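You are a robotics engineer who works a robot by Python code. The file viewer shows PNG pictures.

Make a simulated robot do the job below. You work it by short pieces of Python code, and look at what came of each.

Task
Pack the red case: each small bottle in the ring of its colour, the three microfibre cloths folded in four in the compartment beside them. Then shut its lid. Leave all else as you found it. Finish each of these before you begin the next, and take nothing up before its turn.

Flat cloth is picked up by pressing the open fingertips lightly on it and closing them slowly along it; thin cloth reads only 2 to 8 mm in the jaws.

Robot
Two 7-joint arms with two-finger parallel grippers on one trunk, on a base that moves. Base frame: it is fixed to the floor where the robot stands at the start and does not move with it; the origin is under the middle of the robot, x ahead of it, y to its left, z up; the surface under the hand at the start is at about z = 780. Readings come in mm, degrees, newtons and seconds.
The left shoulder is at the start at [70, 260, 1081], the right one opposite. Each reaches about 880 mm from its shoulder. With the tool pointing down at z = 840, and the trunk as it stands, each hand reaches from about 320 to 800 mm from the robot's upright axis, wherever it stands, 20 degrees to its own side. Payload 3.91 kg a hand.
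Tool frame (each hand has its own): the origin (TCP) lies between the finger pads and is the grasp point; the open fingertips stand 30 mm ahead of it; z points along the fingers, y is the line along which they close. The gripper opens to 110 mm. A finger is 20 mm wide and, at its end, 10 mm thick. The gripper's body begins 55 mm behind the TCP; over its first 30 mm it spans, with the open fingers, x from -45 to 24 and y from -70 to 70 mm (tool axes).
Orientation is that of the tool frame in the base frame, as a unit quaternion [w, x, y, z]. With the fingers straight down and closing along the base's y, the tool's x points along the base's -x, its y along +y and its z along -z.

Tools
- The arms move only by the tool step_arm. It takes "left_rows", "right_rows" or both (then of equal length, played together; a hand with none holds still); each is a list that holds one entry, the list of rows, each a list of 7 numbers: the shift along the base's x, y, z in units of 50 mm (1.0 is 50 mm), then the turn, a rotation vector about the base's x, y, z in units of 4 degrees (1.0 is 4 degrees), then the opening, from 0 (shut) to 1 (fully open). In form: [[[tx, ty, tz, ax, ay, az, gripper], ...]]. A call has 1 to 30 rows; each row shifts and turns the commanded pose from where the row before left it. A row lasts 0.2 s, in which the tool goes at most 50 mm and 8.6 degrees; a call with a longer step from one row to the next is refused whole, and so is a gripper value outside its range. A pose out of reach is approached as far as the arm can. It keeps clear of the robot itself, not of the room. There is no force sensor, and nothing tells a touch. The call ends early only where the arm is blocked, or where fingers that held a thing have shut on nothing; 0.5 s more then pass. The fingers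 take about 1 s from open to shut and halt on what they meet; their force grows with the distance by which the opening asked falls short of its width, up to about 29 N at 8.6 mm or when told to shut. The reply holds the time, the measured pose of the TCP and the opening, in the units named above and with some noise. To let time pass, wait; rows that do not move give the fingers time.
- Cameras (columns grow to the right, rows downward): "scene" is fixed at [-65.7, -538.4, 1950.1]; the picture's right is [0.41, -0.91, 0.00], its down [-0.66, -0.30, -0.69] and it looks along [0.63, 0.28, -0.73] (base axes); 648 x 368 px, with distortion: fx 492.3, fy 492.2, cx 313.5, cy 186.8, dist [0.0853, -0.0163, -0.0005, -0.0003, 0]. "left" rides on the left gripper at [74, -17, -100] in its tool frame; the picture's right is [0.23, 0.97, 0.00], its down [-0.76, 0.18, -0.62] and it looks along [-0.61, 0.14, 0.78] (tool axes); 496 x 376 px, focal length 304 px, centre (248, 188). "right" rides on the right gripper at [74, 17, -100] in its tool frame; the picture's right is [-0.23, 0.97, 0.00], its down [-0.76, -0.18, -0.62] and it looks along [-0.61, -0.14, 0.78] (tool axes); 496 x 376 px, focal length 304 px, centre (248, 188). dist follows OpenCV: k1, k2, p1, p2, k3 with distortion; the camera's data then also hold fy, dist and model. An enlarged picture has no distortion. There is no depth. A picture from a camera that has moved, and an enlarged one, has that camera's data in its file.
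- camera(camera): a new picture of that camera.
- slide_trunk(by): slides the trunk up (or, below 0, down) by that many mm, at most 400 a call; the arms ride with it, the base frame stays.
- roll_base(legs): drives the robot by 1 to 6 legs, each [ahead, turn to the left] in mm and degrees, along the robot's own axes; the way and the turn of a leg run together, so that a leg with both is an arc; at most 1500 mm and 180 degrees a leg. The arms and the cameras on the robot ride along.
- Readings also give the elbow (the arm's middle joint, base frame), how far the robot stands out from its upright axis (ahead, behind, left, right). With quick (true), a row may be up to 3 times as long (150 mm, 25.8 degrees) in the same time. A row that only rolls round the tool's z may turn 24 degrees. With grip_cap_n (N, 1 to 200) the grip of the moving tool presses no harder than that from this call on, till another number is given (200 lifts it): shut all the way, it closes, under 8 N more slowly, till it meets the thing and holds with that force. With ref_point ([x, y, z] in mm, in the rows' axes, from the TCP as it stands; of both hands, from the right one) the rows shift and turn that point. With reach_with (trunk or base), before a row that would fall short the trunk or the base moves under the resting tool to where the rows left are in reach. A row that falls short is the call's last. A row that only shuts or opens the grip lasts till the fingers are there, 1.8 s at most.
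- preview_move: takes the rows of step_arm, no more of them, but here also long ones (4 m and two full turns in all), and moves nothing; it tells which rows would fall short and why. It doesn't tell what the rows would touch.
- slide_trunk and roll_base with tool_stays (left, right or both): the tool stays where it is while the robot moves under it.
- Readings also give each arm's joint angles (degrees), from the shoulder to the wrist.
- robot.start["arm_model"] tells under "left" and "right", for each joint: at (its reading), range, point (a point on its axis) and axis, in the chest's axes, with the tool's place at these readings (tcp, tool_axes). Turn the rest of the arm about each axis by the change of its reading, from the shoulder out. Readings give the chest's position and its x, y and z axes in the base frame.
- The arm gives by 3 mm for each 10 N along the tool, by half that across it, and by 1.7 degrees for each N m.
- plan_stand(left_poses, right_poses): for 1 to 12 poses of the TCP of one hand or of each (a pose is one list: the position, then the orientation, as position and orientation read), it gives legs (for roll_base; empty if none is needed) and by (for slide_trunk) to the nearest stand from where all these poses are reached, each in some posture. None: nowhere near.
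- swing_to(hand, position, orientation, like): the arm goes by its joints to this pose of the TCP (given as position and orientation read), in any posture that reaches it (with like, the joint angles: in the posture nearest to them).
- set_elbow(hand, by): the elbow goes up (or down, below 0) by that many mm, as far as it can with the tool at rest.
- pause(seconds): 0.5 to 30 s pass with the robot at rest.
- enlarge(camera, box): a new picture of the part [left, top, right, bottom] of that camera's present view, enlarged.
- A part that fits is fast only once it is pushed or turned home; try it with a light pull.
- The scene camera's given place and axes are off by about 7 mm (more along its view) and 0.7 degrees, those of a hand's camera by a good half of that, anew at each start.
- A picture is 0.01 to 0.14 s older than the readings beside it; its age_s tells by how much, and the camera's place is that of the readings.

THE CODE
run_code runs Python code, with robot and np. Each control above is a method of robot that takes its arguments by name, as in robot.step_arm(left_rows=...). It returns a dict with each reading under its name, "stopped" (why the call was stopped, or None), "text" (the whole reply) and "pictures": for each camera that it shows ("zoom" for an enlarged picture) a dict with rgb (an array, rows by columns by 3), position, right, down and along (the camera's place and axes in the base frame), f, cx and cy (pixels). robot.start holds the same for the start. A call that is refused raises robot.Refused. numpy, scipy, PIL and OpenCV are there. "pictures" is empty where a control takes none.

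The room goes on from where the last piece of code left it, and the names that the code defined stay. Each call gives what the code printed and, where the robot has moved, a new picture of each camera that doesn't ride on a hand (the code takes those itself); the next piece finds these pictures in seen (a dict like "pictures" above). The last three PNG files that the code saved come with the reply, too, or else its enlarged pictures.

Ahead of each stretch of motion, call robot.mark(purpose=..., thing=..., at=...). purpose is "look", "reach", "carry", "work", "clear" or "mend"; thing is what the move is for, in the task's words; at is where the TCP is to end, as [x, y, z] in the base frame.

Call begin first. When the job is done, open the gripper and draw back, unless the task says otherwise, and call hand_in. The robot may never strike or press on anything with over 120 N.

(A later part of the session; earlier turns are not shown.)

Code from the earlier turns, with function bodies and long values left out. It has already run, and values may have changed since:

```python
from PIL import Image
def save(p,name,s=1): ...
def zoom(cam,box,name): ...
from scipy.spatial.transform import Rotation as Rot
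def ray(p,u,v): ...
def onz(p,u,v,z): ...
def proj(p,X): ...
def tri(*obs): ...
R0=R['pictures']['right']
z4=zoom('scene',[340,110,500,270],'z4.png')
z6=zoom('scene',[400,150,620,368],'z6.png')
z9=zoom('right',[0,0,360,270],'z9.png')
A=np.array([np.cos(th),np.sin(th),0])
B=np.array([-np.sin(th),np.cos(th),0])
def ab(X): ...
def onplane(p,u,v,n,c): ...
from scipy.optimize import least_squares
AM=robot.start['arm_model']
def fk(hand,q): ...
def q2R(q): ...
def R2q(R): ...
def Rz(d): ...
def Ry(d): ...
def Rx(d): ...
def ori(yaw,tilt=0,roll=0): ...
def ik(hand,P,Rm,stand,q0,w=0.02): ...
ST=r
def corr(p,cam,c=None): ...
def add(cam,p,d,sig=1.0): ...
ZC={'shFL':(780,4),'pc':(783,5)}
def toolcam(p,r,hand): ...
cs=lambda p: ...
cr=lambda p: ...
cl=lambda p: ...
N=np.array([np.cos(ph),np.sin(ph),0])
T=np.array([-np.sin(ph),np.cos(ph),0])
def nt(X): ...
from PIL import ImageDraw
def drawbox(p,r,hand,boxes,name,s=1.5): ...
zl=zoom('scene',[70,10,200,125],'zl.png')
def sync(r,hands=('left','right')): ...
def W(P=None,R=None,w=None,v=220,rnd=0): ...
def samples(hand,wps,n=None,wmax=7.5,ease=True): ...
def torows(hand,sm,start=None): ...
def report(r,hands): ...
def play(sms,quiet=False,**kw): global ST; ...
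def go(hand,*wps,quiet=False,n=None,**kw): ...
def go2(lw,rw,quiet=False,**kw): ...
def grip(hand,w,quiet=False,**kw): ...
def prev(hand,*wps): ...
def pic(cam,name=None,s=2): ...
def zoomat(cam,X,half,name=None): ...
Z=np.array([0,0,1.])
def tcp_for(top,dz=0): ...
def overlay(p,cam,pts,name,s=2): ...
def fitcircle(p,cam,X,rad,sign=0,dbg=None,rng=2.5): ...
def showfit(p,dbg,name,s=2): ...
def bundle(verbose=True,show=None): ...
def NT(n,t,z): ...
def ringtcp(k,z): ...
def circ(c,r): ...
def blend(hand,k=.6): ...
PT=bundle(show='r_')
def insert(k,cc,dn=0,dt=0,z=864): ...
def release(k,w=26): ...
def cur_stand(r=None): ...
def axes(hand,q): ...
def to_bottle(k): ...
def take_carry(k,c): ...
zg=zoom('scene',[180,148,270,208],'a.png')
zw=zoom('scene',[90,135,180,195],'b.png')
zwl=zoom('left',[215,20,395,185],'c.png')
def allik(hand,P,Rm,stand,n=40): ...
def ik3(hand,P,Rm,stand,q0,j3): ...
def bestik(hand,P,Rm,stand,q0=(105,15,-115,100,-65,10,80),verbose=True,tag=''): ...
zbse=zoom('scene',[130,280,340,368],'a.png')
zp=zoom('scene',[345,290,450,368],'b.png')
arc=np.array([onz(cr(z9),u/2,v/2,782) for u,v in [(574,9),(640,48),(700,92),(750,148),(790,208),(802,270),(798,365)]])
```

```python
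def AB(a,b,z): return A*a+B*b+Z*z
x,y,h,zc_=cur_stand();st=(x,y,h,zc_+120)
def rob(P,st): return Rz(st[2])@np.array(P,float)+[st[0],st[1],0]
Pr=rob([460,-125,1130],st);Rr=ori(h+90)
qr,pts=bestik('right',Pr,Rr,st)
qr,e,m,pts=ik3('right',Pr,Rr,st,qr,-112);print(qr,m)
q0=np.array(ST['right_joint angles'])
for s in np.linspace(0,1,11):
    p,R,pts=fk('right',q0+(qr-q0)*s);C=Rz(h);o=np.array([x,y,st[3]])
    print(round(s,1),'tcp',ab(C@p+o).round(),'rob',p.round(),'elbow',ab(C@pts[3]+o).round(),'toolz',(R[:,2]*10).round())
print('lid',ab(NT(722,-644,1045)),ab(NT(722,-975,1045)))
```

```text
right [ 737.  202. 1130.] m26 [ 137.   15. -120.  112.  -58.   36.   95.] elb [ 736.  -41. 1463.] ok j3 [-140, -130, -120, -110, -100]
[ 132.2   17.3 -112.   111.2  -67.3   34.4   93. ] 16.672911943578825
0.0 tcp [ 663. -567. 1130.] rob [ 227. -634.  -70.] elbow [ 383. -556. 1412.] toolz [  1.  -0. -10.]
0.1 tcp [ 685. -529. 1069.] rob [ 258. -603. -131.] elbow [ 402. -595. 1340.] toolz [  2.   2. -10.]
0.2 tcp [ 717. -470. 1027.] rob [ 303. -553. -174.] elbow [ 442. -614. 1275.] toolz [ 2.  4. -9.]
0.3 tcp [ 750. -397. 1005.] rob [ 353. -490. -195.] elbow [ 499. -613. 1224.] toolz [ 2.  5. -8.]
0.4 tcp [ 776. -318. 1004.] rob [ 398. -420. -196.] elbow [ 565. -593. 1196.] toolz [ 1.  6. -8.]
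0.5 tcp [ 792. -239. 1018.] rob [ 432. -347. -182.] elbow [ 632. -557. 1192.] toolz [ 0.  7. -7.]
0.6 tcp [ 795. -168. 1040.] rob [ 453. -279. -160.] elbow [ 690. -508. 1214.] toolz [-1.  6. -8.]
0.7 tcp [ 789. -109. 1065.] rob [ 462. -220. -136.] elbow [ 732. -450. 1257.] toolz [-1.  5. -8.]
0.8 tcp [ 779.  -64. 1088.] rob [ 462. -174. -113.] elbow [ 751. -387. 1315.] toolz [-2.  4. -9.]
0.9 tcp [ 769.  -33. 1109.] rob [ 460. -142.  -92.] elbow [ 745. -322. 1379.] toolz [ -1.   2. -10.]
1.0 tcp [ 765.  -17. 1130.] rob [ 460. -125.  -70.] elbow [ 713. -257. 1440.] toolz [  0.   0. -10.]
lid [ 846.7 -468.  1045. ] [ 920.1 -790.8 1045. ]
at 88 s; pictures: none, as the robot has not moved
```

```python
P1=PT['pc'];P2=onz(cr(z9),574/2,9/2,782)
robot.mark(purpose='reach',thing='purple microfibre cloth',at=(P1+Z*28).tolist())
ST=robot.slide_trunk(by=150);sync(ST);print(ST['right_position'],ST['left_position'],ST['chest position'])
st=cur_stand();h=st[2]
go('left',W(rob([455,115,1130],st),ori(h-90),50))
Pr=rob([460,-125,1150],st);Rr=ori(h+90)
qr,e,m,pts=ik3('right',Pr,Rr,st,qr,-112)
robot.mark(purpose='reach',thing='purple microfibre cloth',at=(P2+Z*28).tolist())
ST=robot.swing_to(hand='right',position=Pr.tolist(),orientation=R2q(Rr),like=qr.tolist());print(ST['text']);sync(ST)
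```

```text
[797.4, -354.6, 1159.1] [741.2, 379.2, 1241.3] [278.0, 74.8, 1229.9]
t94.0 left P [ 609.8  406.4 1130.2] err [-0.7  0.4  0.2] 0.5deg w 49.0 q [136, 13, -123, 115, -53, 32, 99] elb [ 543.  388. 1487.]
t: 98.6
left_position: [609.3, 406.6, 1130.3]
left_orientation: [0.001, 0.497, 0.868, 0.002]
left_width: 49.0
left_joint angles: [135.8, 13.2, -122.7, 114.7, -53.0, 32.1, 98.9]
left_elbow: [409.0, 526.0, 1488.0]
right_position: [736.8, 202.8, 1149.8]
right_orientation: [0.002, 0.869, -0.495, -0.001]
right_width: 60.4
right_joint angles: [131.6, 17.1, -113.1, 111.9, -65.9, 33.3, 93.7]
right_elbow: [758.0, -39.0, 1467.0]
trunk travel left (down, up): [-741.0, 199.0]
robot x, y, heading: [278.9, 77.3, 30.6]
stands out: [520.0, 280.0, 390.0, 410.0]
chest position: [277.5, 75.2, 1230.8]
chest axes: [[0.8598, 0.5106, 0.0], [-0.5106, 0.8598, -0.0001], [0.0, 0.0001, 1.0]]
at 99 s; pictures: scene
```

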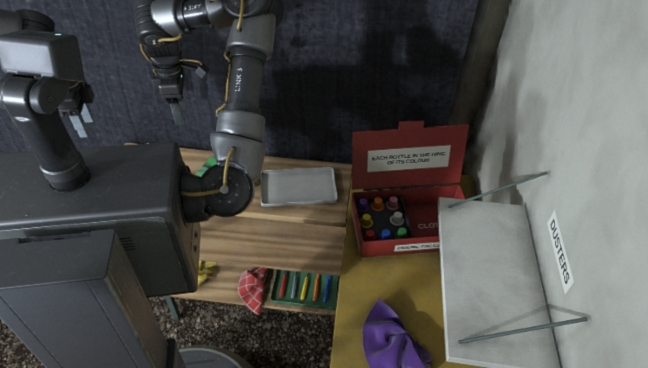

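```python
RS1=pic('right','r0.png');LS1=pic('left','l0.png')
def leg_to(a,b,hrel):
    "one arc to the place, then what is left of the turn"
    x,y,h=ST['robot x, y, heading'];d=AB(a,b,0)[:2]-[x,y];ch=np.linalg.norm(d);ang=(np.degrees(np.arctan2(d[1],d[0]))-h+180)%360-180
    sg=1
    if abs(ang)>90: ang=(ang+360)%360-180;sg=-1
    turn=2*ang;ln=sg*(ch*np.radians(ang)/np.sin(np.radians(ang)) if abs(ang)>.1 else ch)
    return [float(ln),float(turn)],float((hrel+16.6-h-turn+180)%360-180)
print(leg_to(385,-120,-90))
```

```text
([185.45156184192254, -128.20766310335136], 24.207663103351365)
at 99 s; pictures: r0.png, l0.png
```

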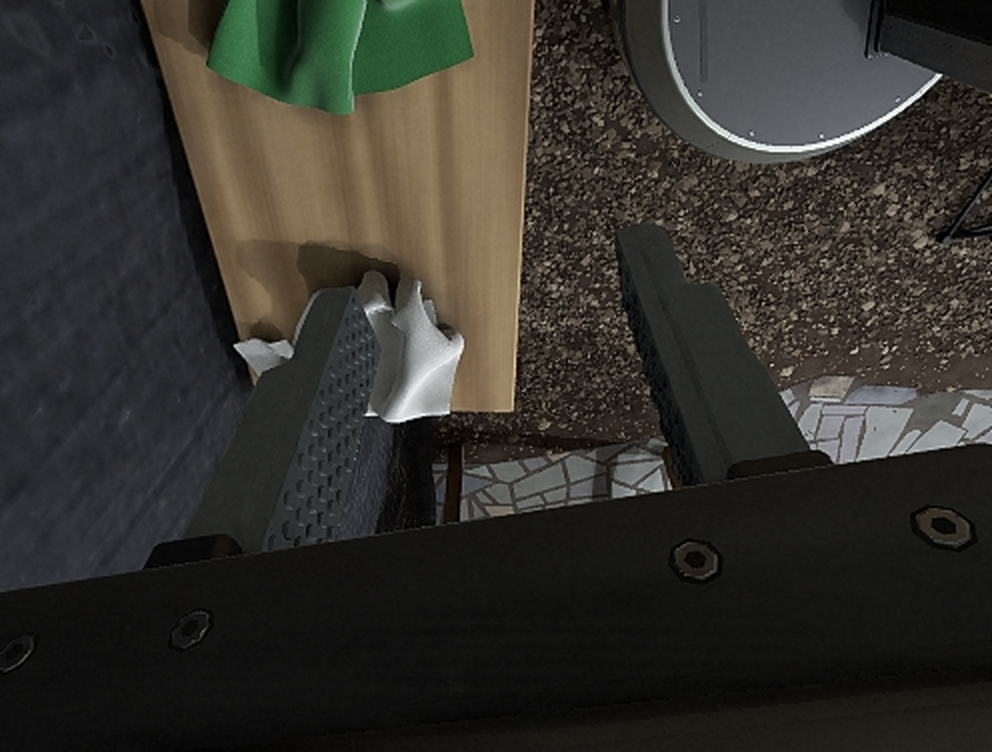

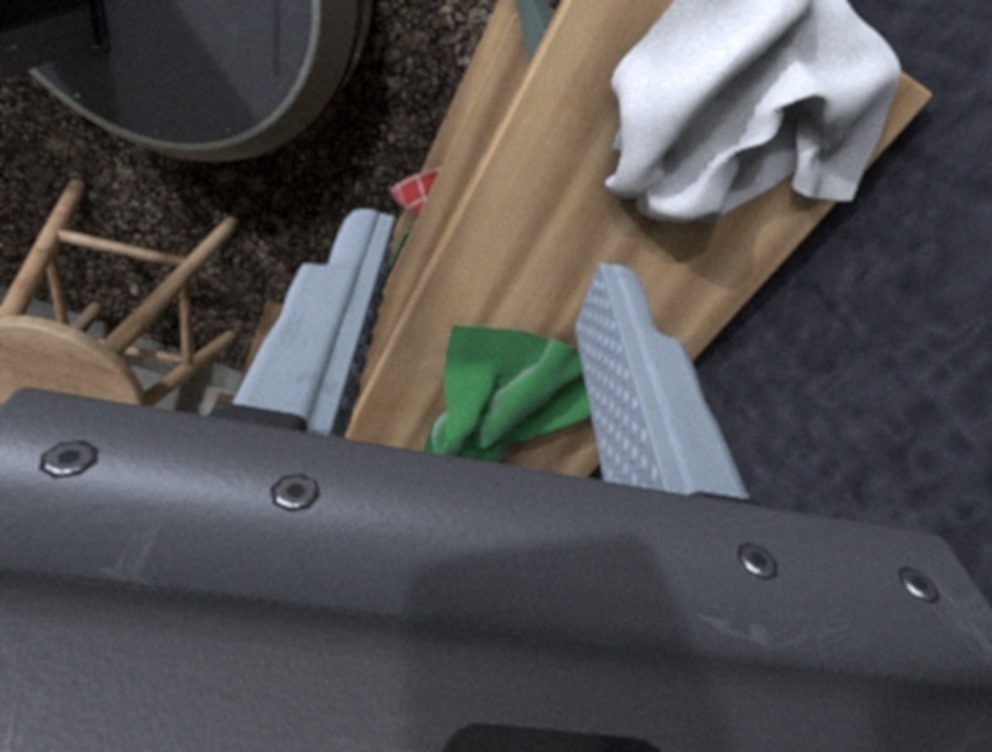

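```python
print('stool feet',[ab(onz(cl(LS1),u/2,v/2,0)) for u,v in [(76,185),(232,220),(232,336),(95,308)]])
for z in (400,450,500,600): print(z,'seat',[ab(onz(cl(LS1),u/2,v/2,z)) for u,v in [(20,317),(100,345),(142,400)]])
print('black',ab(onz(cr(RS1),945/2,240/2,0)),'brown',[ab(onz(cl(LS1),u/2,v/2,0)) for u,v in [(268,300),(245,370)]])
print('base',[np.linalg.norm(onz(cl(LS1),u/2,v/2,z)[:2]-[278.9,77.3]).round() for z in (50,150,200) for u,v in [(240,160),(370,40),(100,140)]])
a_=zoom('left',[0,70,170,215],'a.png');save(a_,'a.png',2)
b_=zoom('right',[380,20,496,140],'b.png')
c_=zoom('scene',[200,290,360,368],'c.png')
```

```text
stool feet [array([ 113. , -539.8,    0. ]), array([ 417.5, -471. ,    0. ]), array([ 482.8, -779.1,    0. ]), array([ 175. , -844.9,    0. ])]
400 seat [array([ 227.5, -554. ,  400. ]), array([ 348.6, -555.2,  400. ]), array([ 427.8, -652.4,  400. ])]
450 seat [array([ 253.8, -503.9,  450. ]), array([ 367.7, -505.1,  450. ]), array([ 442.2, -596.5,  450. ])]
500 seat [array([ 280.2, -453.9,  500. ]), array([ 386.8, -455. ,  500. ]), array([ 456.5, -540.6,  500. ])]
600 seat [array([ 332.9, -353.8,  600. ]), array([ 425. , -354.8,  600. ]), array([ 485.2, -428.7,  600. ])]
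black [-251.6  498.9    0. ] brown [array([ 536.2, -635.8,    0. ]), array([ 535.5, -871.9,    0. ])]
base [np.float64(327.0), np.float64(280.0), np.float64(403.0), np.float64(292.0), np.float64(290.0), np.float64(337.0), np.float64(277.0), np.float64(295.0), np.float64(305.0)]
at 99 s; pictures: a.png, b.png, c.png
```

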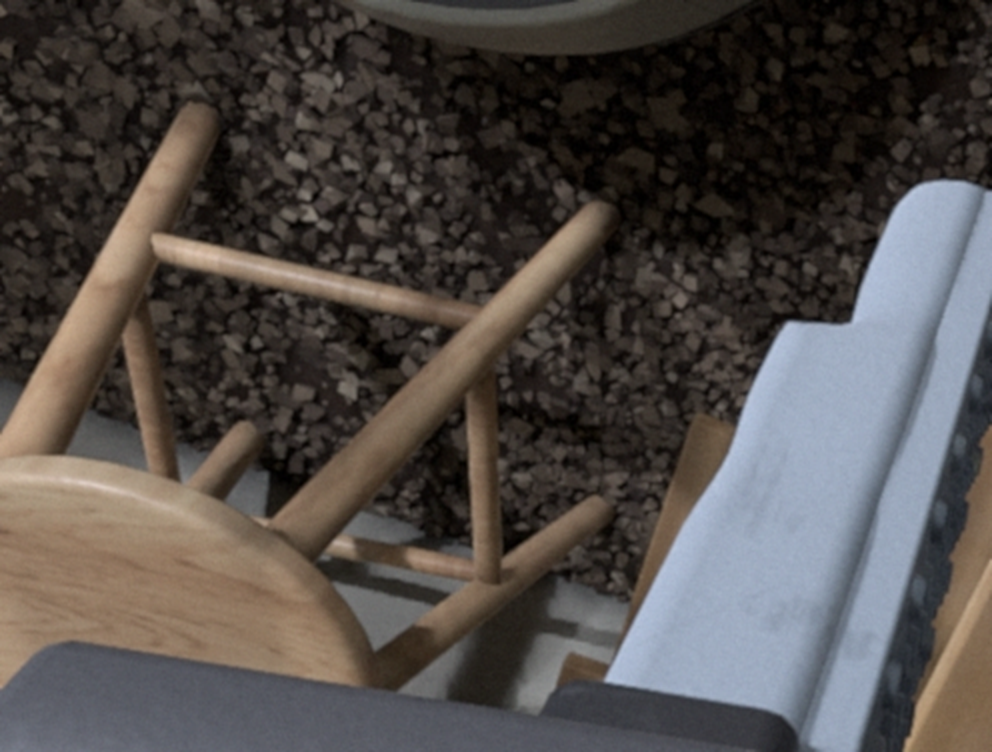

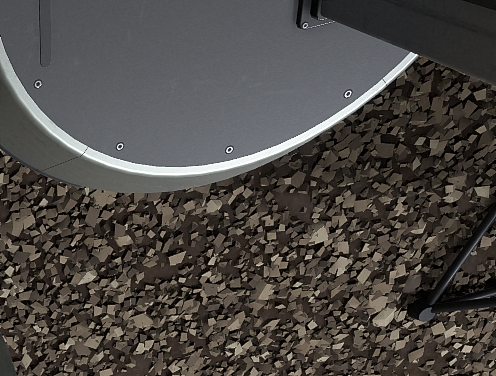

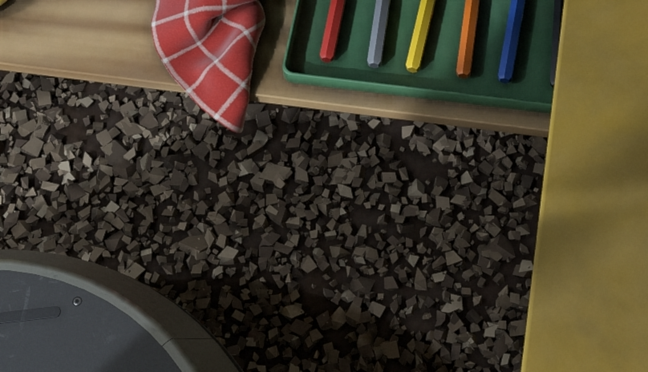

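```python
C=Rz(30.6);o=np.array([278.9,77.3,0])
for z in (150,180,210):
    print(z,'R rim',[(C.T@(onz(cr(RS1),u/2,v/2,z)-o))[:2].round().tolist() for u,v in [(662,0),(668,60),(700,115),(750,145),(810,148),(880,122),(940,77)]])
    print(z,'L rim',[(C.T@(onz(cl(LS1),u/2,v/2,z)-o))[:2].round().tolist() for u,v in [(318,0),(312,60),(280,115),(220,146),(150,143),(80,108),(35,72)]])
    print(z,'S rim',[(C.T@(onz(cs(zbse),u,v,z)-o))[:2].round().tolist() for u,v in [(150,295),(230,291),(320,322),(375,370)]])
for z in (30,60): print(z,'R outer',[(C.T@(onz(cr(RS1),u/2,v/2,z)-o))[:2].round().tolist() for u,v in [(622,0),(636,80),(690,140),(760,163)]])
```

```text
150 R rim [[215.0, -13.0], [211.0, 74.0], [162.0, 173.0], [77.0, 245.0], [-28.0, 275.0], [-142.0, 256.0], [-229.0, 203.0]]
150 L rim [[204.0, -2.0], [199.0, -88.0], [150.0, -187.0], [48.0, -263.0], [-71.0, -286.0], [-179.0, -251.0], [-240.0, -208.0]]
150 S rim [[280.0, 55.0], [274.0, -42.0], [222.0, -151.0], [156.0, -216.0]]
180 R rim [[221.0, -18.0], [217.0, 66.0], [169.0, 163.0], [86.0, 233.0], [-15.0, 262.0], [-126.0, 244.0], [-210.0, 192.0]]
180 L rim [[211.0, 3.0], [206.0, -81.0], [158.0, -176.0], [59.0, -251.0], [-57.0, -273.0], [-162.0, -239.0], [-221.0, -197.0]]
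180 S rim [[266.0, 48.0], [260.0, -47.0], [209.0, -155.0], [143.0, -218.0]]
210 R rim [[227.0, -24.0], [223.0, 59.0], [177.0, 153.0], [96.0, 221.0], [-2.0, 249.0], [-111.0, 232.0], [-192.0, 181.0]]
210 L rim [[217.0, 9.0], [212.0, -73.0], [166.0, -166.0], [69.0, -238.0], [-43.0, -259.0], [-145.0, -227.0], [-202.0, -186.0]]
210 S rim [[251.0, 42.0], [245.0, -52.0], [195.0, -158.0], [130.0, -220.0]]
30 R outer [[257.0, -9.0], [245.0, 124.0], [151.0, 257.0], [16.0, 335.0]]
60 R outer [[262.0, -13.0], [250.0, 116.0], [159.0, 246.0], [27.0, 322.0]]
at 99 s; pictures: none, as the robot has not moved
```

```python
ST=robot.roll_base(legs=[[0,-24],[162,-80]]);print(ST['text'])
x,y,h=ST['robot x, y, heading'];print(ab(np.array([x,y,0])),h-16.6)
Rp=pic('right','r0.png');Lp=pic('left','l0.png')
```

```text
t: 104.3
left_position: [632.2, -417.5, 1130.8]
left_orientation: [0.001, 0.992, 0.129, 0.0]
left_width: 49.0
left_joint angles: [135.7, 13.2, -122.7, 114.6, -53.1, 32.3, 98.7]
left_elbow: [802.0, -257.0, 1487.0]
right_position: [401.1, -485.1, 1150.6]
right_orientation: [0.0, -0.131, 0.991, -0.001]
right_width: 60.4
right_joint angles: [131.6, 17.2, -112.9, 112.2, -66.1, 33.0, 93.9]
right_elbow: [162.0, -441.0, 1467.0]
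trunk travel left (down, up): [-741.0, 199.0]
robot x, y, heading: [404.2, -6.1, -74.8]
stands out: [520.0, 280.0, 390.0, 410.0]
chest position: [402.4, -8.4, 1230.8]
chest axes: [[0.2601, -0.9656, 0.0007], [0.9656, 0.2601, -0.0001], [-0.0001, 0.0007, 1.0]]
[ 385.6 -121.3    0. ] -91.4
at 104 s; pictures: scene, r0.png, l0.png
```

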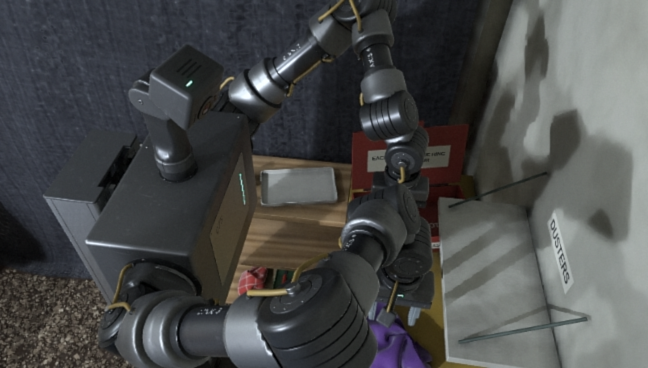

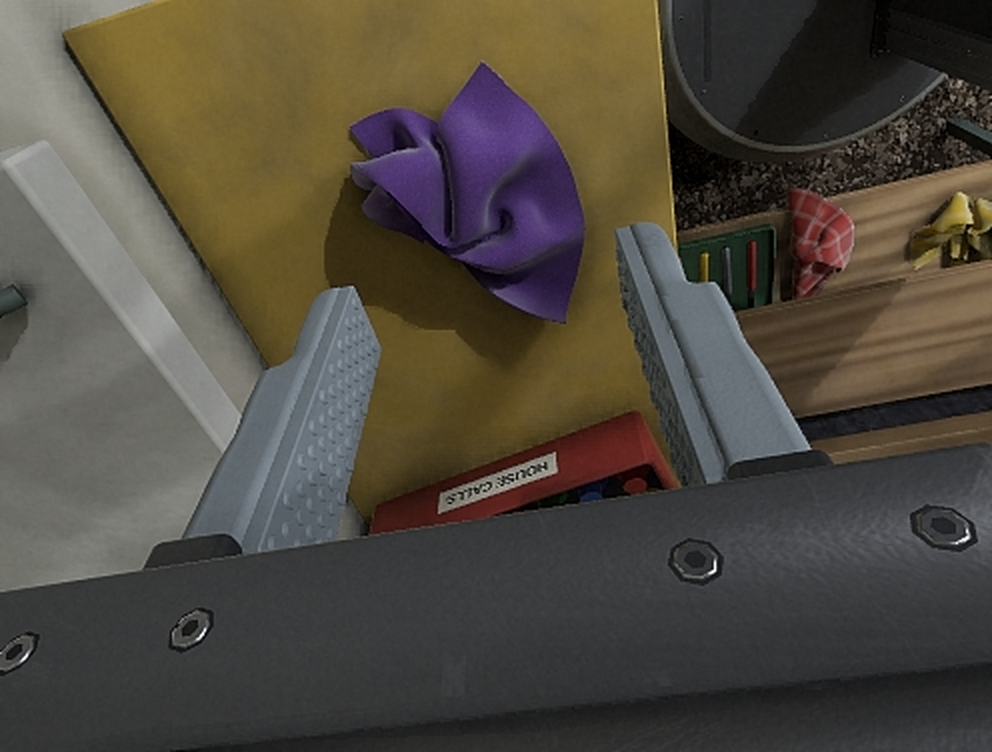

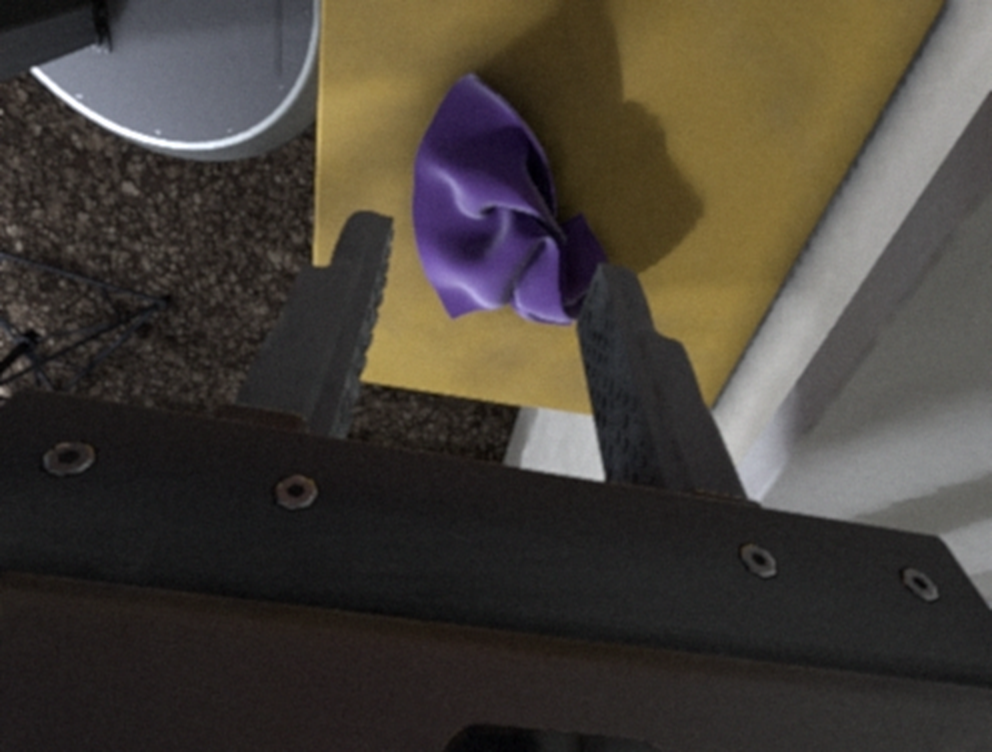

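```python
zR=zoom('right',[150,15,320,175],'a.png');save(zR,'a.png',2)
zL=zoom('left',[180,20,330,175],'b.png');save(zL,'b.png',2)
```

```text
at 104 s; pictures: a.png, b.png
```

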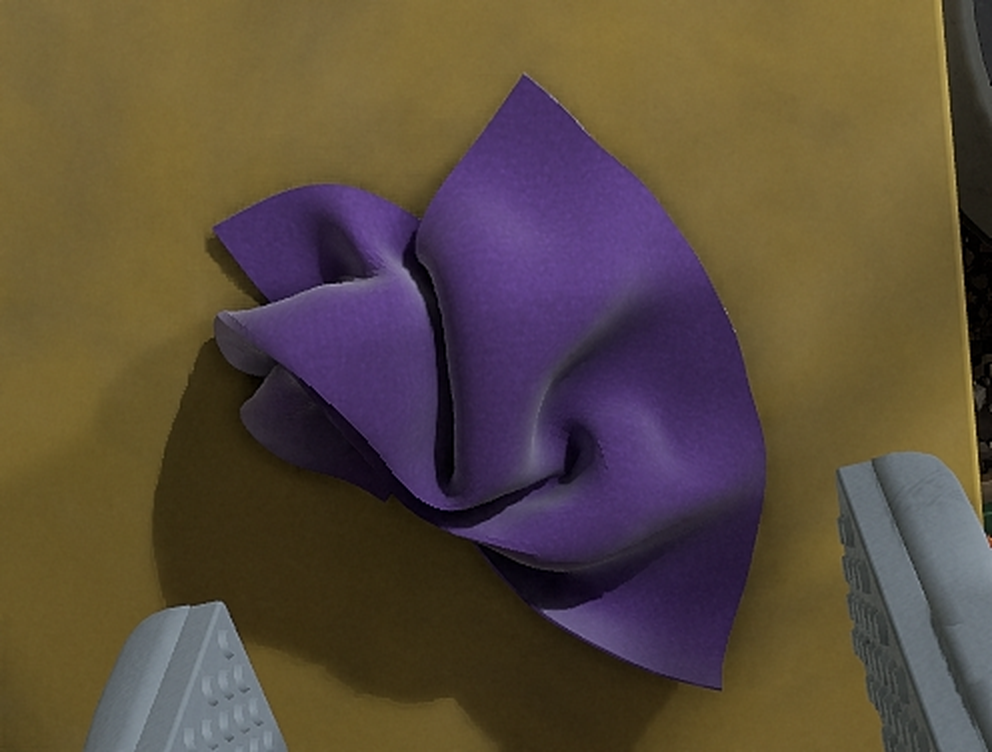

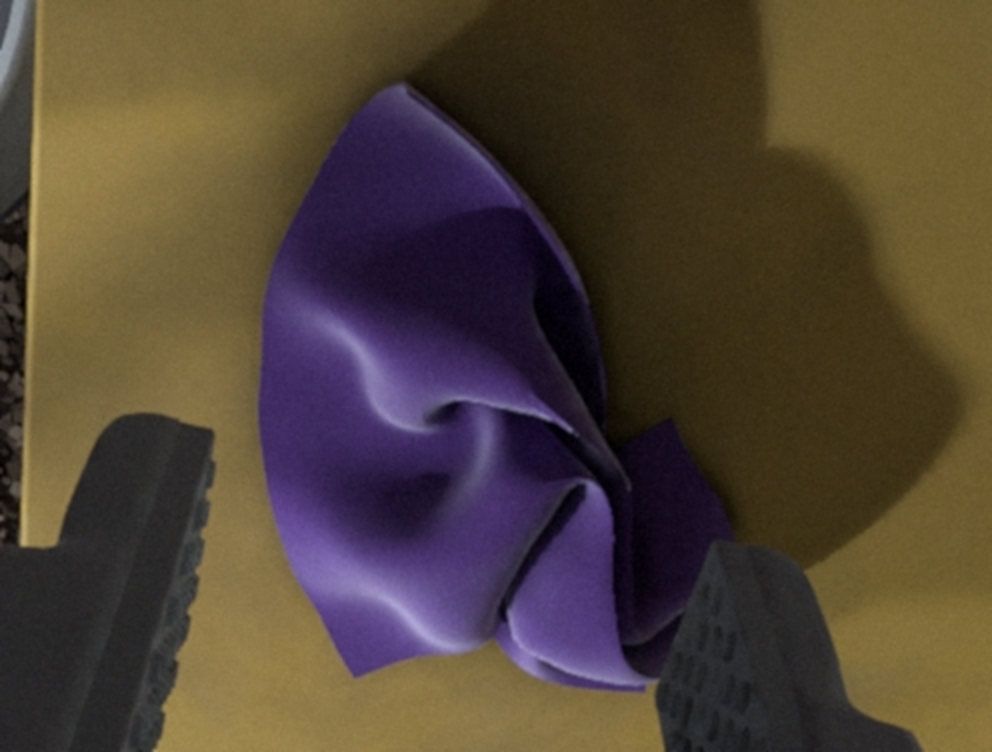

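```python
add('right',zR,{'p2':(524/2,73/2),'pc':(721/2,690/2),'p3':(213/2,228/2),'p4':(386/2,500/2)},1)
add('left',zL,{'p2':(356/2,678/2),'pc':(404/2,82/2),'p3':(645/2,692/2),'p4':(671/2,418/2)},1.2)
add('right',z9,{'p2':(574/2,9/2),'p3':(423/2,160/2),'p4':(570/2,298/2)},1);add('scene',zp,{'p4':(663/1.6,390/1.6)},1.5)
add('right',RS1,{'gc1':(474/2,57/2),'gc2':(206/2,65/2),'wc':(449/2,415/2),'wc2':(234/2,345/2),'shFL':(515/2,412/2)},1)
add('left',LS1,{'gc1':(453/2,325/2),'wc2':(853/2,201/2),'shBL':(931/2,96/2)},1)
add('left',zwl,{'wc':(779/2,272/2),'wc2':(220/2,655/2),'shBL':(424/2,716/2),'wc3':(535/2,466/2),'wc4':(366/2,76/2)},1.5)
add('scene',zw,{'wc2':(690/1.7,84/1.7),'wc3':(393/1.7,291/1.7),'wc4':(638/1.7,505/1.7),'shBL':(452/1.7,84/1.7)},1.5)
add('scene',zg,{'gc1':(281/1.7,521/1.7),'gc2':(417/1.7,82/1.7)},1.5)
del ZC['pc']
PT=bundle(show=('p','g','w','sh'))
for k in PT:
    if k.startswith(('p','g','w','sh')): print(k,ab(PT[k]))
print('wall shelf corner',ab(tri((cr(Rp),47/2,143/2),(cs(zp),888/1.6,538/1.6))[0]),ab(tri((cr(Rp),2/2,163/2),(cs(zp),905/1.6,507/1.6))[0]))
```

```text
scene [0.21, -0.47, 5.37, -0.21, 0.1, 0.2]
right [1.56, -1.84, 3.45, 0.07, 0.01, 0.18]
left [0.84, 3.67, -1.65, 0.02, 0.44, -0.18]
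finger [ 8.8  0.6 28.9  9.  14.5  0.1] [-0.9  0.2  0.1 -0.5 -0.2 -0.3  0.1  1.   0.4 -0.  -0.8  0.2  0.4 -0.8  0.5 -0.1 -1.1  0.6 -0.9 -0.7  0.4 -0.3  0.5  0.6]
gc1 [744.1 218.7 782.2] [ 755.6 -174.7  782.2] [('r', [0.4, 0.0]), ('l', [0.3, -0.2]), ('s', [0.2, -0.1])]
gc2 [913.6 274.8 795.8] [ 930.8 -209.1  795.8] [('l', [-0.7, 0.4]), ('r', [-0.9, 0.3]), ('r', [1.4, 0.4]), ('s', [-0.3, -0.0])]
p2 [ 419.5 -492.7  781.2] [ 123.6 -635.2  781.2] [('r', [0.1, 0.6]), ('l', [-0.3, -0.3]), ('r', [-1.1, -0.9])]
p3 [ 465.7 -588.8  784. ] [ 116.6 -741.6  784. ] [('r', [0.5, 0.3]), ('l', [0.5, -0.0]), ('r', [-0.7, -0.9])]
p4 [ 557.8 -539.4  781.2] [ 221.2 -743.7  781.2] [('r', [0.1, -0.2]), ('l', [-0.1, -0.1]), ('r', [-0.7, 0.4]), ('s', [-0.2, -0.1])]
pc [ 612.8 -416.6  814.1] [ 329.3 -663.8  814.1] [('s', [-0.2, -0.5]), ('r', [-0.2, -0.3]), ('r', [1.3, -0.3]), ('l', [1.6, 0.2])]
shBL [858.5 592.6 782.4] [1038.9   94.8  782.4] [('l', [-0.1, -0.0]), ('l', [-0.3, 0.1]), ('s', [-0.2, 0.1])]
shFL [614.1 521.  781.5] [790.8 152.4 781.5] [('s', [-0.5, 0.0]), ('l', [-0.3, -0.3]), ('r', [-0.4, -0.2])]
wc [676.3 544.4 780.7] [856.5 142.3 780.7] [('s', [-0.5, -0.3]), ('l', [-0.7, 0.5]), ('r', [0.3, -0.5]), ('l', [0.1, -0.2])]
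wc2 [890.8 519.3 783.1] [1031.    15.1  783.1] [('r', [-0.1, 0.4]), ('l', [-0.3, -0.6]), ('l', [0.2, -0.1]), ('s', [0.4, -0.3])]
wc3 [764.4 537.2 791.8] [929.6  92.7 791.8] [('l', [0.4, 0.1]), ('s', [0.3, 0.0])]
wc4 [726.2 416.4 781.6] [837.1   6.3 781.6] [('l', [0.3, 0.0]), ('s', [0.3, -0.1])]
gc1 [775.6  -3.  782.2]
gc2 [954.    2.3 795.8]
p2 [ 261.3 -592.   781.2]
p3 [ 278.  -697.3  784. ]
p4 [ 380.4 -676.3  781.2]
pc [ 468.2 -574.3  814.1]
shBL [992.1 322.6 782.4]
shFL [737.4 323.8 781.5]
wc [803.7 328.5 780.7]
wc2 [1002.   243.2  783.1]
wc3 [886.  296.4 791.8]
wc4 [814.9 191.6 781.6]
wall shelf corner [ 192.8 -680.2 1091.5] [ 192.3 -680.5 1108.3]
at 104 s; pictures: none, as the robot has not moved
```

```python
def curve3d(p,pts,q,poly,zr=(770,900)):
    poly=np.array(poly,float);out=[]
    for u,v in pts:
        zs_=np.arange(*zr,.5);X=np.array([onz(p,u,v,z) for z in zs_]);uv=proj(q,X);best=np.full(len(X),1e9)
        for a_,b_ in zip(poly[:-1],poly[1:]):
            s=np.clip((uv-a_)@(b_-a_)/((b_-a_)@(b_-a_)),0,1);best=np.minimum(best,np.linalg.norm(uv-a_-s[:,None]*(b_-a_),axis=1))
        i=best.argmin();out.append(X[i]);print('  ',ab(X[i]),round(best[i],1))
    return np.array(out)
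h2=lambda l:[(u/2,v/2) for u,v in l]
print('P1->P2');e12=curve3d(cr(zR),h2([(721,690),(727,650),(740,600),(755,540),(765,490)]),cl(zL),h2([(404,82),(385,88),(350,125),(315,185),(280,245),(264,305),(259,400)]))
print('P1->P4');e14=curve3d(cr(zR),h2([(680,680),(630,660),(580,635),(540,610),(500,570)]),cl(zL),h2([(406,82),(450,120),(500,170),(550,235),(585,290),(603,350),(607,420)]))
print('P2->P1');e21=curve3d(cr(zR),h2([(524,73),(560,107),(600,150),(650,195),(700,265),(735,335)]),cl(zL),h2([(356,678),(330,630),(300,580),(278,530),(265,470),(259,400)]))
print('P2->P3');e23=curve3d(cr(zR),h2([(495,112),(465,155),(435,195)]),cl(zL),h2([(356,678),(400,662),(440,655),(475,650),(497,632)]))
```

```text
P1->P2
   [ 468.3 -575.3  814. ] 3.7
   [ 462.7 -570.4  797.5] 0.4
   [ 450.  -562.1  786. ] 0.0
   [ 427.6 -552.5  785. ] 0.0
   [ 386.4 -547.1  830. ] 0.0
P1->P4
   [ 460.3 -588.8  814. ] 0.1
   [ 449.6 -604.7  810.5] 0.1
   [ 436.9 -620.   807. ] 0.2
   [ 425.3 -631.7  803.5] 0.2
   [ 409.6 -642.2  797. ] 0.1
P2->P1
   [ 261.1 -592.   780.5] 0.0
   [ 272.7 -584.1  780.5] 0.1
   [ 286.9 -575.3  783. ] 0.1
   [ 303.7 -563.4  782. ] 0.1
   [ 328.4 -552.6  782.5] 0.1
   [ 354.4 -545.9  780. ] 0.0
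P2->P3
   [ 268.9 -603.2  781.5] 0.2
   [ 277.2 -615.   785.5] 0.2
   [ 284.9 -626.7  789.5] 0.1
at 104 s; pictures: none, as the robot has not moved
```

```python
def unit(v): v=np.array(v,float);return v/np.linalg.norm(v)
def frame(zax,yax):
    z=unit(zax);y=unit(np.array(yax)-z*(np.array(yax)@z));return np.stack([np.cross(y,z),y,z],1)
HF=16.6-90
RLf=ori(HF-90);RRf=ori(HF+90)
print('left y,x',ab(RLf[:,1]),ab(RLf[:,0]),'right y,x',ab(RRf[:,1]),ab(RRf[:,0]))
P1=PT['pc'];P2=PT['p2']
RL1=frame(AB(-.62,-.33,-.71),AB(-.72,.39,.56));gL=P1+AB(-9.5,-5,-9);tL=gL-RL1[:,2]*21
print('tips z',[(tL+RL1@np.array([x,y,30]))[2].round(1) for x in (-10,10) for y in (-25,-15,15,25)],'housing',min((tL+RL1@np.array([x,y,-55]))[2] for x in (-45,24) for y in (-58,58)))
st=cur_stand()
for P in (tL,tL-RL1[:,2]*50):
    q,pts=bestik('left',P,RL1,st);print([ab(p).round() for p in pts[3:]])
e1=unit(AB(.83,.56,0));e2=unit(AB(.56,-.83,0))
RR1=frame(-Z,-e2);tR=P2+e1*11+e2*13;tR[2]=810
q,pts=bestik('right',tR,RR1,st);print([ab(p).round() for p in pts[3:]])
sync(ST)
prev('left',W(tL-RL1[:,2]*55,RL1,30));prev('right',W(tR+Z*50,RR1,34));
```

```text
left y,x [-0. -1.  0.] [ 1. -0.  0.] right y,x [0. 1. 0.] [-1.  0.  0.]
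tips z [np.float64(781.1), np.float64(786.2), np.float64(801.5), np.float64(806.6), np.float64(790.8), np.float64(795.9), np.float64(811.2), np.float64(816.3)] housing 807.7758472312555
 left [ 616. -414.  820.] m28 [ 40.  42. -70. 116. -37. -31. -69.] elb [ 947. -143. 1006.] ok j3 [-140, -130, -120, -110, -100, -90, -80, -70]
[array([ 867., -407., 1006.]), array([ 659., -514.,  990.]), array([ 590., -510.,  955.]), array([ 556., -528.,  916.])]
 left [ 641. -389.  856.] m20 [ 43.  48. -70. 124. -39. -31. -63.] elb [ 976. -126. 1037.] ok j3 [-140, -130, -120, -110, -100, -90, -80, -70]
[array([ 900., -400., 1037.]), array([ 688., -499., 1029.]), array([ 621., -493.,  991.]), array([ 587., -511.,  952.])]
 right [ 437. -492.  810.] m24 [  87.    9. -120.   95.  -60.   -5.   50.] elb [ 237. -516. 1196.] ok j3 [-140, -130, -120, -110, -100]
[array([  80., -562., 1196.]), array([ 277., -604., 1077.]), array([ 278., -597., 1000.]), array([ 278., -597.,  945.])]
every row is in reach
every row is in reach
at 104 s; pictures: scene
```

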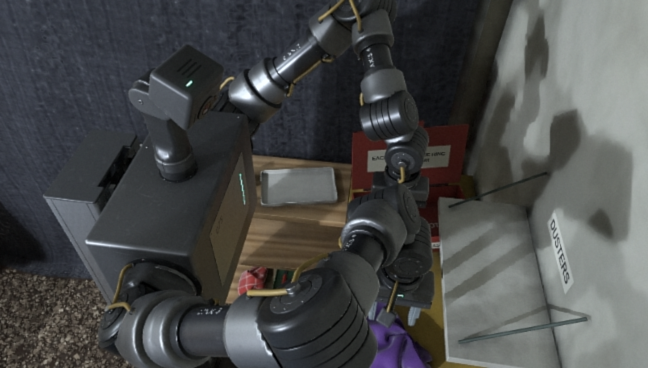

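```python
def boxd(P,O,U,half):
    L=np.abs((np.atleast_2d(P)-O)@U)-half;return np.linalg.norm(np.maximum(L,0),axis=1)+np.minimum(L.max(1),0)
UA=np.stack([A,B,Z],1);UN=np.stack([N,T,Z],1)
def bx(U,lo,hi): lo,hi=np.array(lo,float),np.array(hi,float);return (U@((lo+hi)/2),U,(hi-lo)/2)
ld=unit(NT(722-668,0,1045-862));UL=np.stack([np.cross(T,ld),T,ld],1)
ENV={'wallshelf':bx(UA,[190,-880,1089],[572,-680,1110]),'wall':bx(UA,[-500,-1200,0],[1200,-868,2500]),'back':bx(UA,[1003,-1200,0],[1300,1200,2500]),
 'table':bx(UA,[172,-865,700],[995,-469,781]),'shelf':bx(UA,[737,-469,200],[993,324,781]),'case':bx(UN,[475,-976,781],[667,-644,860]),
 'lid':(NT(668,-810,862)+ld*96+UL[:,0]*2,UL,np.array([3,167,96.])),'tab':(NT(668,-810,862)+ld*202,UL,np.array([3,35,12.])),
 'rod1':bx(UA,[545,-870,1100],[565,-690,1240]),'rod2':bx(UA,[205,-870,1100],[225,-690,1240])}
def spheres(hand,q,st):
    p,R,pts=fk(hand,q);C=Rz(st[2]);o=np.array([st[0],st[1],st[3]]);ax=axes(hand,q);S=[]
    for s in np.linspace(.3,1,6): S.append((pts[1]+s*(pts[3]-pts[1]),58,'upper'))
    for s in (-15,15): S.append((pts[3]+ax[3]*s,62,'elbow'))
    for s in np.linspace(0,1,6): S.append((pts[3]+s*(pts[4]-pts[3]),50,'fore'))
    for s in (-20,20): S.append((pts[4]+ax[4]*s,56,'J5'))
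    for s in (-15,15): S.append((pts[5]+ax[5]*s,45,'J6'))
    for z in (-135,-105): S.append((p+R@[0,0,z],38,'neck'))
    for x in (-33,12):
        for y in (-47,0,47):
            for z in (-66,-88): S.append((p+R@[x,y,z],13,'housing'))
    S.append((p+R@[80,17 if hand=='right' else -17,-108],19,'cam'))
    return np.array([C@s[0]+o for s in S]),np.array([s[1] for s in S]),[s[2] for s in S]
def clear(hand,q,st,skip=()):
    P,r,nm=spheres(hand,q,st);out=[]
    for k,b in ENV.items():
        if k in skip: continue
        d=boxd(P,*b)-r;i=d.argmin();out.append((int(round(d[i])),k,nm[i]))
    return sorted(out)[:3]
def simpath(hand,sm,q0=None,st=None,every=3,skip=(),verbose=True):
    st=st or cur_stand();q=np.array(ST[hand+'_joint angles'] if q0 is None else q0,float);worst={};emax=0
    for i,(P,Rm,g) in enumerate(sm):
        q,e,pts=ik(hand,P,Rm,st,q,w=.05);emax=max(emax,e)
        for d,k,nm in clear(hand,q,st,skip):
            if d<worst.get(k,(1e9,))[0]: worst[k]=(d,nm,i)
    if verbose: print(hand,'rows',len(sm),'end q',q.round(),'elb',ab(pts[3]).round(),'err %.1f'%emax,sorted([(v[0],k,v[1],v[2]) for k,v in worst.items()])[:4])
    return q
for zz in ((-.62,-.33,-.71),(-.45,-.42,-.79),(-.35,-.35,-.87)):
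    Rm=frame(AB(*zz),AB(-.72,.39,.56));t_=gL-Rm[:,2]*21;print(zz)
    simpath('left',samples('left',[W(t_-Rm[:,2]*55,Rm,30),W(t_)]))
    for j3 in (-135,-120,-105,-90):
        q,e,m,pts=ik3('left',t_-Rm[:,2]*55,Rm,st,np.array([80,30,-115,110,-50,-10,0.]),j3);print('   ',q.round(),round(e),clear('left',q,st))
simpath('right',samples('right',[W(tR+Z*50,RR1,34),W(tR)]));
```

```text
(-0.62, -0.33, -0.71)
left rows 17 end q [  75.   38. -125.  117.   -2.  -29.  -57.] elb [ 846. -504. 1132.] err 0.1 [(11, 'case', 'housing', 14), (13, 'lid', 'elbow', 16), (33, 'table', 'housing', 16), (51, 'back', 'elbow', 14)]
    [  85.   42. -135.  125.    2.  -29.  -56.] 0 [(7, 'case', 'housing'), (45, 'lid', 'fore'), (63, 'back', 'elbow')]
    [  76.   47. -120.  125.   -9.  -29.  -58.] 0 [(7, 'case', 'housing'), (19, 'lid', 'fore'), (44, 'back', 'elbow')]
    [  67.   50. -105.  125.  -18.  -29.  -59.] 0 [(-3, 'lid', 'fore'), (7, 'case', 'housing'), (35, 'back', 'elbow')]
    [ 56.  50. -90. 125. -28. -30. -61.] 0 [(-17, 'lid', 'fore'), (7, 'case', 'housing'), (33, 'back', 'elbow')]
(-0.45, -0.42, -0.79)
left rows 17 end q [  79.   31. -126.  120.  -13.  -46.  -43.] elb [ 804. -533. 1149.] err 0.1 [(35, 'case', 'housing', 15), (41, 'lid', 'elbow', 16), (46, 'table', 'housing', 16), (60, 'tab', 'elbow', 15)]
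    [  89.   32. -135.  131.  -11.  -48.  -38.] 0 [(36, 'case', 'housing'), (90, 'lid', 'elbow'), (90, 'tab', 'elbow')]
    [  80.   37. -120.  130.  -24.  -48.  -39.] 0 [(36, 'case', 'housing'), (42, 'lid', 'elbow'), (62, 'tab', 'elbow')]
    [  71.   41. -105.  130.  -35.  -49.  -39.] 0 [(2, 'lid', 'elbow'), (36, 'case', 'housing'), (56, 'tab', 'elbow')]
    [ 61.  42. -90. 130. -46. -49. -40.] 0 [(-35, 'lid', 'elbow'), (36, 'case', 'housing'), (60, 'tab', 'elbow')]
(-0.35, -0.35, -0.87)
left rows 17 end q [  89.   20. -134.  119.  -24.  -41.  -23.] elb [ 740. -566. 1205.] err 0.0 [(49, 'case', 'housing', 15), (61, 'table', 'housing', 16), (62, 'wallshelf', 'housing', 3), (69, 'rod1', 'housing', 0)]
    [  97.   22. -135.  129.  -28.  -42.  -17.] 0 [(52, 'case', 'housing'), (91, 'wallshelf', 'J5'), (101, 'rod1', 'J5')]
    [  88.   28. -120.  129.  -42.  -42.  -18.] 0 [(52, 'case', 'housing'), (90, 'wallshelf', 'J5'), (94, 'tab', 'elbow')]
    [  78.   32. -105.  129.  -55.  -43.  -19.] 0 [(42, 'lid', 'elbow'), (52, 'case', 'housing'), (58, 'tab', 'elbow')]
    [ 68.  33. -90. 128. -67. -43. -20.] 0 [(-2, 'lid', 'elbow'), (49, 'tab', 'elbow'), (52, 'case', 'housing')]
right rows 9 end q [  93.    4. -132.   96.  -48.   -1.   55.] elb [ 106. -565. 1233.] err 0.0 [(7, 'wallshelf', 'J5', 8), (35, 'rod2', 'J5', 7), (82, 'table', 'housing', 8), (215, 'wall', 'J5', 4)]
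at 104 s; pictures: none, as the robot has not moved
```

```python
def drawcyl(p,hand,q,st,cyls,name,s=2):
    im=Image.fromarray(p['rgb']).resize((int(p['rgb'].shape[1]*s),int(p['rgb'].shape[0]*s)),Image.LANCZOS);d=ImageDraw.Draw(im)
    _,R,pts=fk(hand,q);ax=axes(hand,q);C=Rz(st[2]);o=np.array([st[0],st[1],st[3]])
    for j,r,h0,h1,col in cyls:
        u=unit(np.cross(ax[j],[.3,.5,.7]));v=np.cross(ax[j],u);an=np.linspace(0,2*np.pi,40)
        for hh in (h0,h1):
            X=(pts[j]+ax[j]*hh+r*(np.cos(an)[:,None]*u+np.sin(an)[:,None]*v))@C.T+o;d.line([tuple(x) for x in proj(p,X)*s],fill=col)
    im.save(name)
cy=[(4,45,-50,50,'yellow'),(5,38,-40,40,'cyan'),(3,50,-55,55,'red')]
drawcyl(cs(zl),'left',[134.4,-8.2,-122.9,64.2,-77,56,155.7],(277.6,75.4,30.7,1080.7),cy,'a.png')
drawcyl(cs(z4),'right',AM['right']['at'],(0.2,-.2,0,1080.9),cy,'b.png')
zz=robot.enlarge(camera='scene',box=[250,60,470,368])['pictures']['zoom']
drawcyl(cs(zz),'left',ST['left_joint angles'],cur_stand(),cy,'c.png')
```

```text
at 104 s; pictures: a.png, b.png, c.png
```

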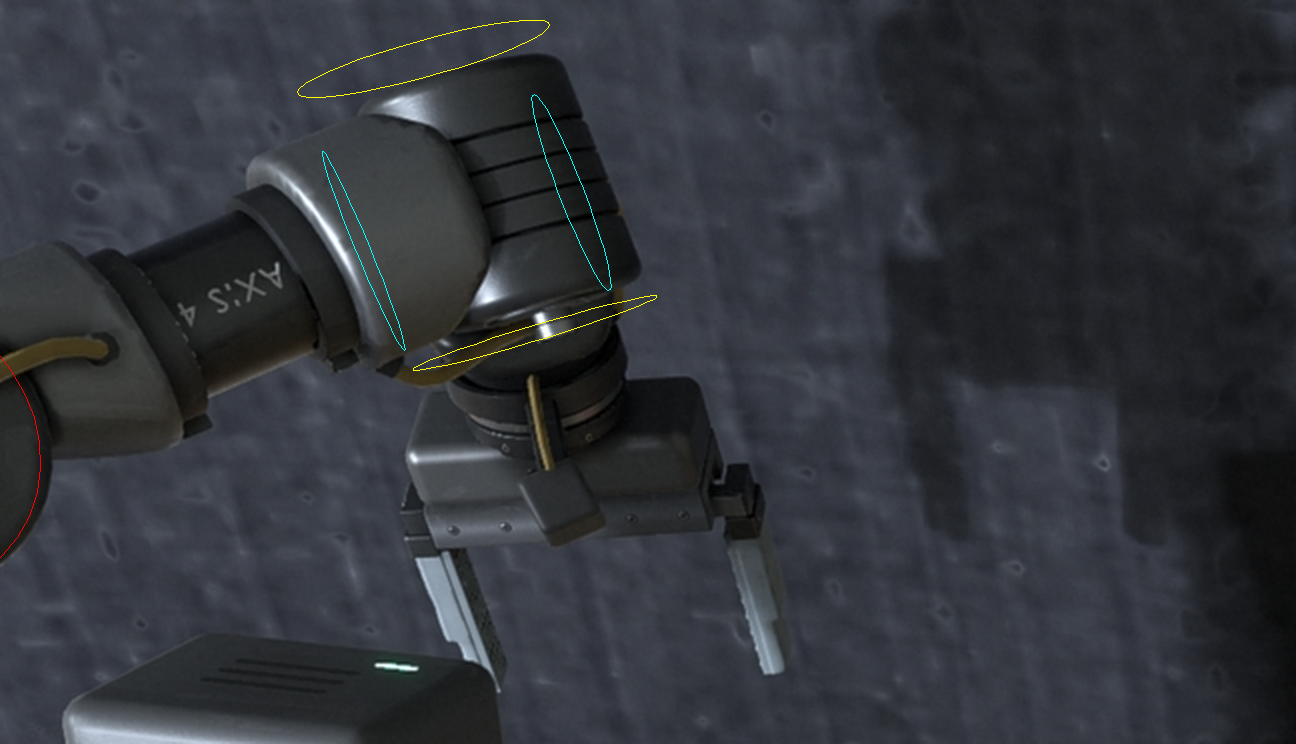

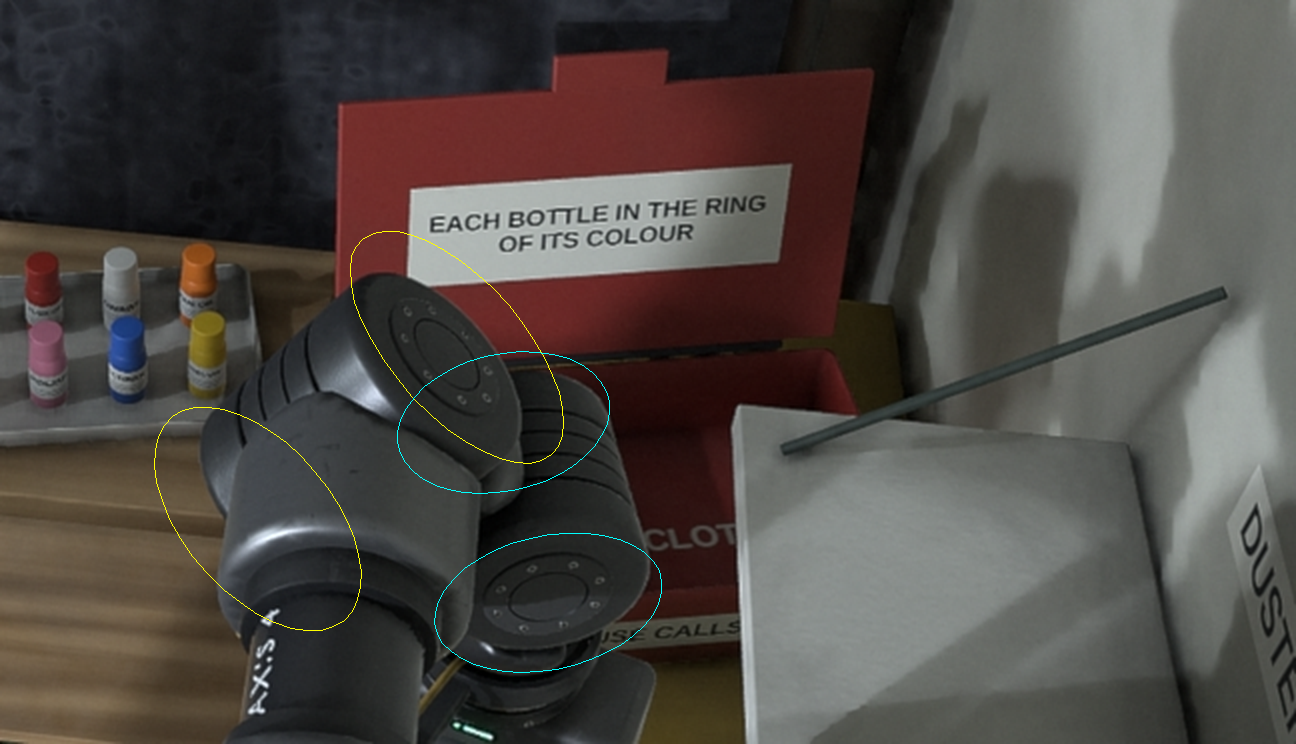

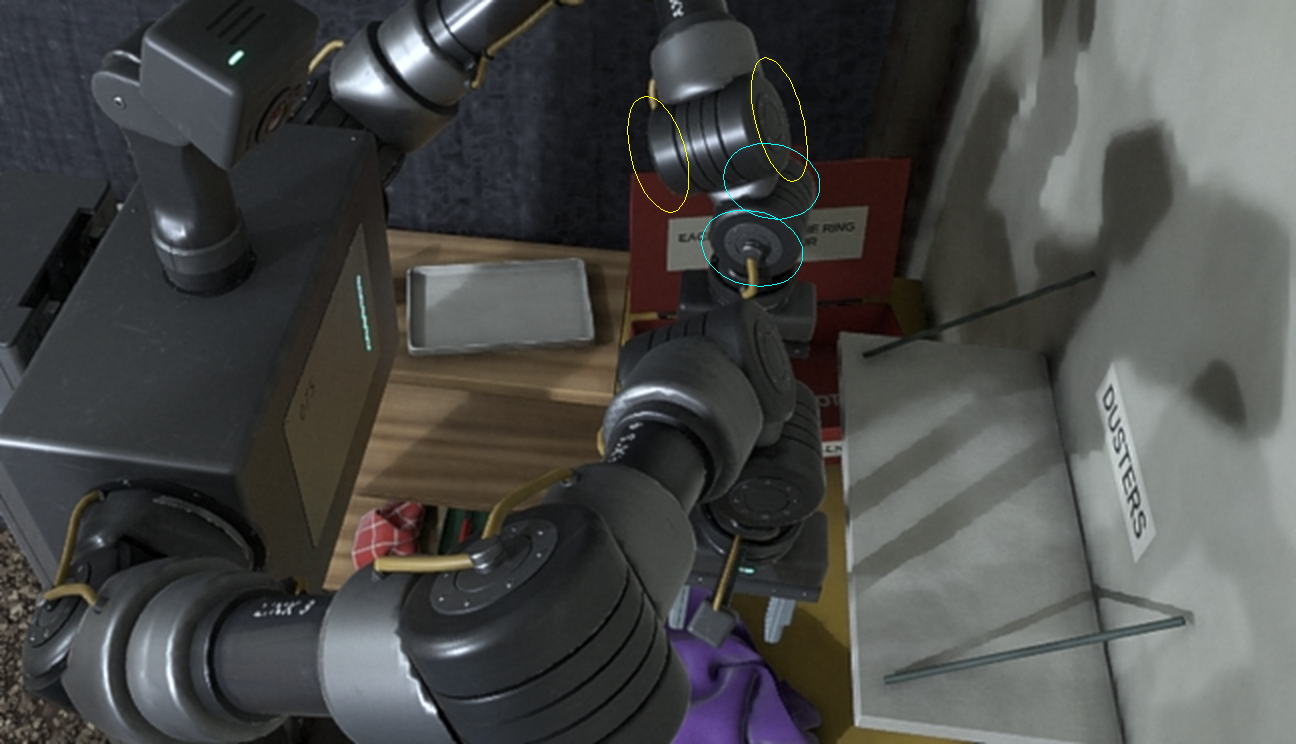

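```python
def spheres(hand,q,st):
    p,R,pts=fk(hand,q);C=Rz(st[2]);o=np.array([st[0],st[1],st[3]]);ax=axes(hand,q);S=[]
    for s in np.linspace(.3,1,6): S.append((pts[1]+s*(pts[3]-pts[1]),54,'upper'))
    for s in (-14,14): S.append((pts[3]+ax[3]*s,56,'elbow'))
    for s in np.linspace(0,.85,6): S.append((pts[3]+s*(pts[4]-pts[3]),46,'fore'))
    for s in (-12,12): S.append((pts[4]+ax[4]*s,42,'J5'))
    for s in (-10,10): S.append((pts[5]+ax[5]*s,38,'J6'))
    for z in (-140,-110): S.append((p+R@[0,0,z],36,'neck'))
    for x in (-33,12):
        for y in (-47,0,47):
            for z in (-66,-88): S.append((p+R@[x,y,z],13,'housing'))
    S.append((p+R@[80,17 if hand=='right' else -17,-108],19,'cam'))
    return np.array([C@s[0]+o for s in S]),np.array([s[1] for s in S]),[s[2] for s in S]
RL1=frame(AB(-.45,-.42,-.79),AB(-.72,.39,.56));tL=gL-RL1[:,2]*21
lw=[W(tL-RL1[:,2]*50,RL1,34)];rw=[W(tR+Z*45,RR1,34)]
simpath('left',samples('left',lw));simpath('right',samples('right',rw))
robot.mark(purpose='reach',thing='purple microfibre cloth',at=tL.tolist())
go2(lw,rw);print(clear('left',ST['left_joint angles'],cur_stand()),clear('right',ST['right_joint angles'],cur_stand()))
blend('left',1);blend('right',1)
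def fingers(P,Rm,w): return [P+Rm@np.array([x,s*w/2,29]) for x in (-10,10) for s in (-1,1)]
pl=pic('left');overlay(pl,'left',[P1,gL]+list(e12[1:4])+list(e14),'a.png')
pr=pic('right');overlay(pr,'right',[P2]+fingers(tR,RR1,34),'b.png')
```

```text
left rows 15 end q [  85.   34. -128.  130.  -17.  -48.  -39.] elb [ 827. -528. 1181.] err 0.1 [(36, 'case', 'housing', 14), (65, 'wallshelf', 'housing', 3), (69, 'rod1', 'housing', 0), (70, 'lid', 'elbow', 14)]
right rows 8 end q [  99.    6. -130.  101.  -50.    2.   57.] elb [  98. -563. 1270.] err 0.0 [(31, 'wallshelf', 'housing', 3), (49, 'rod2', 'housing', 1), (127, 'table', 'housing', 7), (216, 'wall', 'housing', 4)]
t108.0 left P [ 627.1 -387.8  860.6] err [-0.1 -1.3 -0.5] 0.2deg w 33.1 q [79, 37, -119, 129, -24, -48, -39] elb [ 840. -515. 1158.]
t108.0 right P [ 436.4 -492.6  854.8] err [-0.1 -0.1 -0.2] 0.2deg w 35.4 q [98, 6, -128, 101, -52, 1, 57] elb [  94. -564. 1264.]
[(35, 'case', 'housing'), (45, 'lid', 'elbow'), (65, 'tab', 'elbow')] [(32, 'wallshelf', 'J5'), (56, 'rod2', 'J5'), (127, 'table', 'housing')]
at 108 s; pictures: scene, a.png, b.png
```

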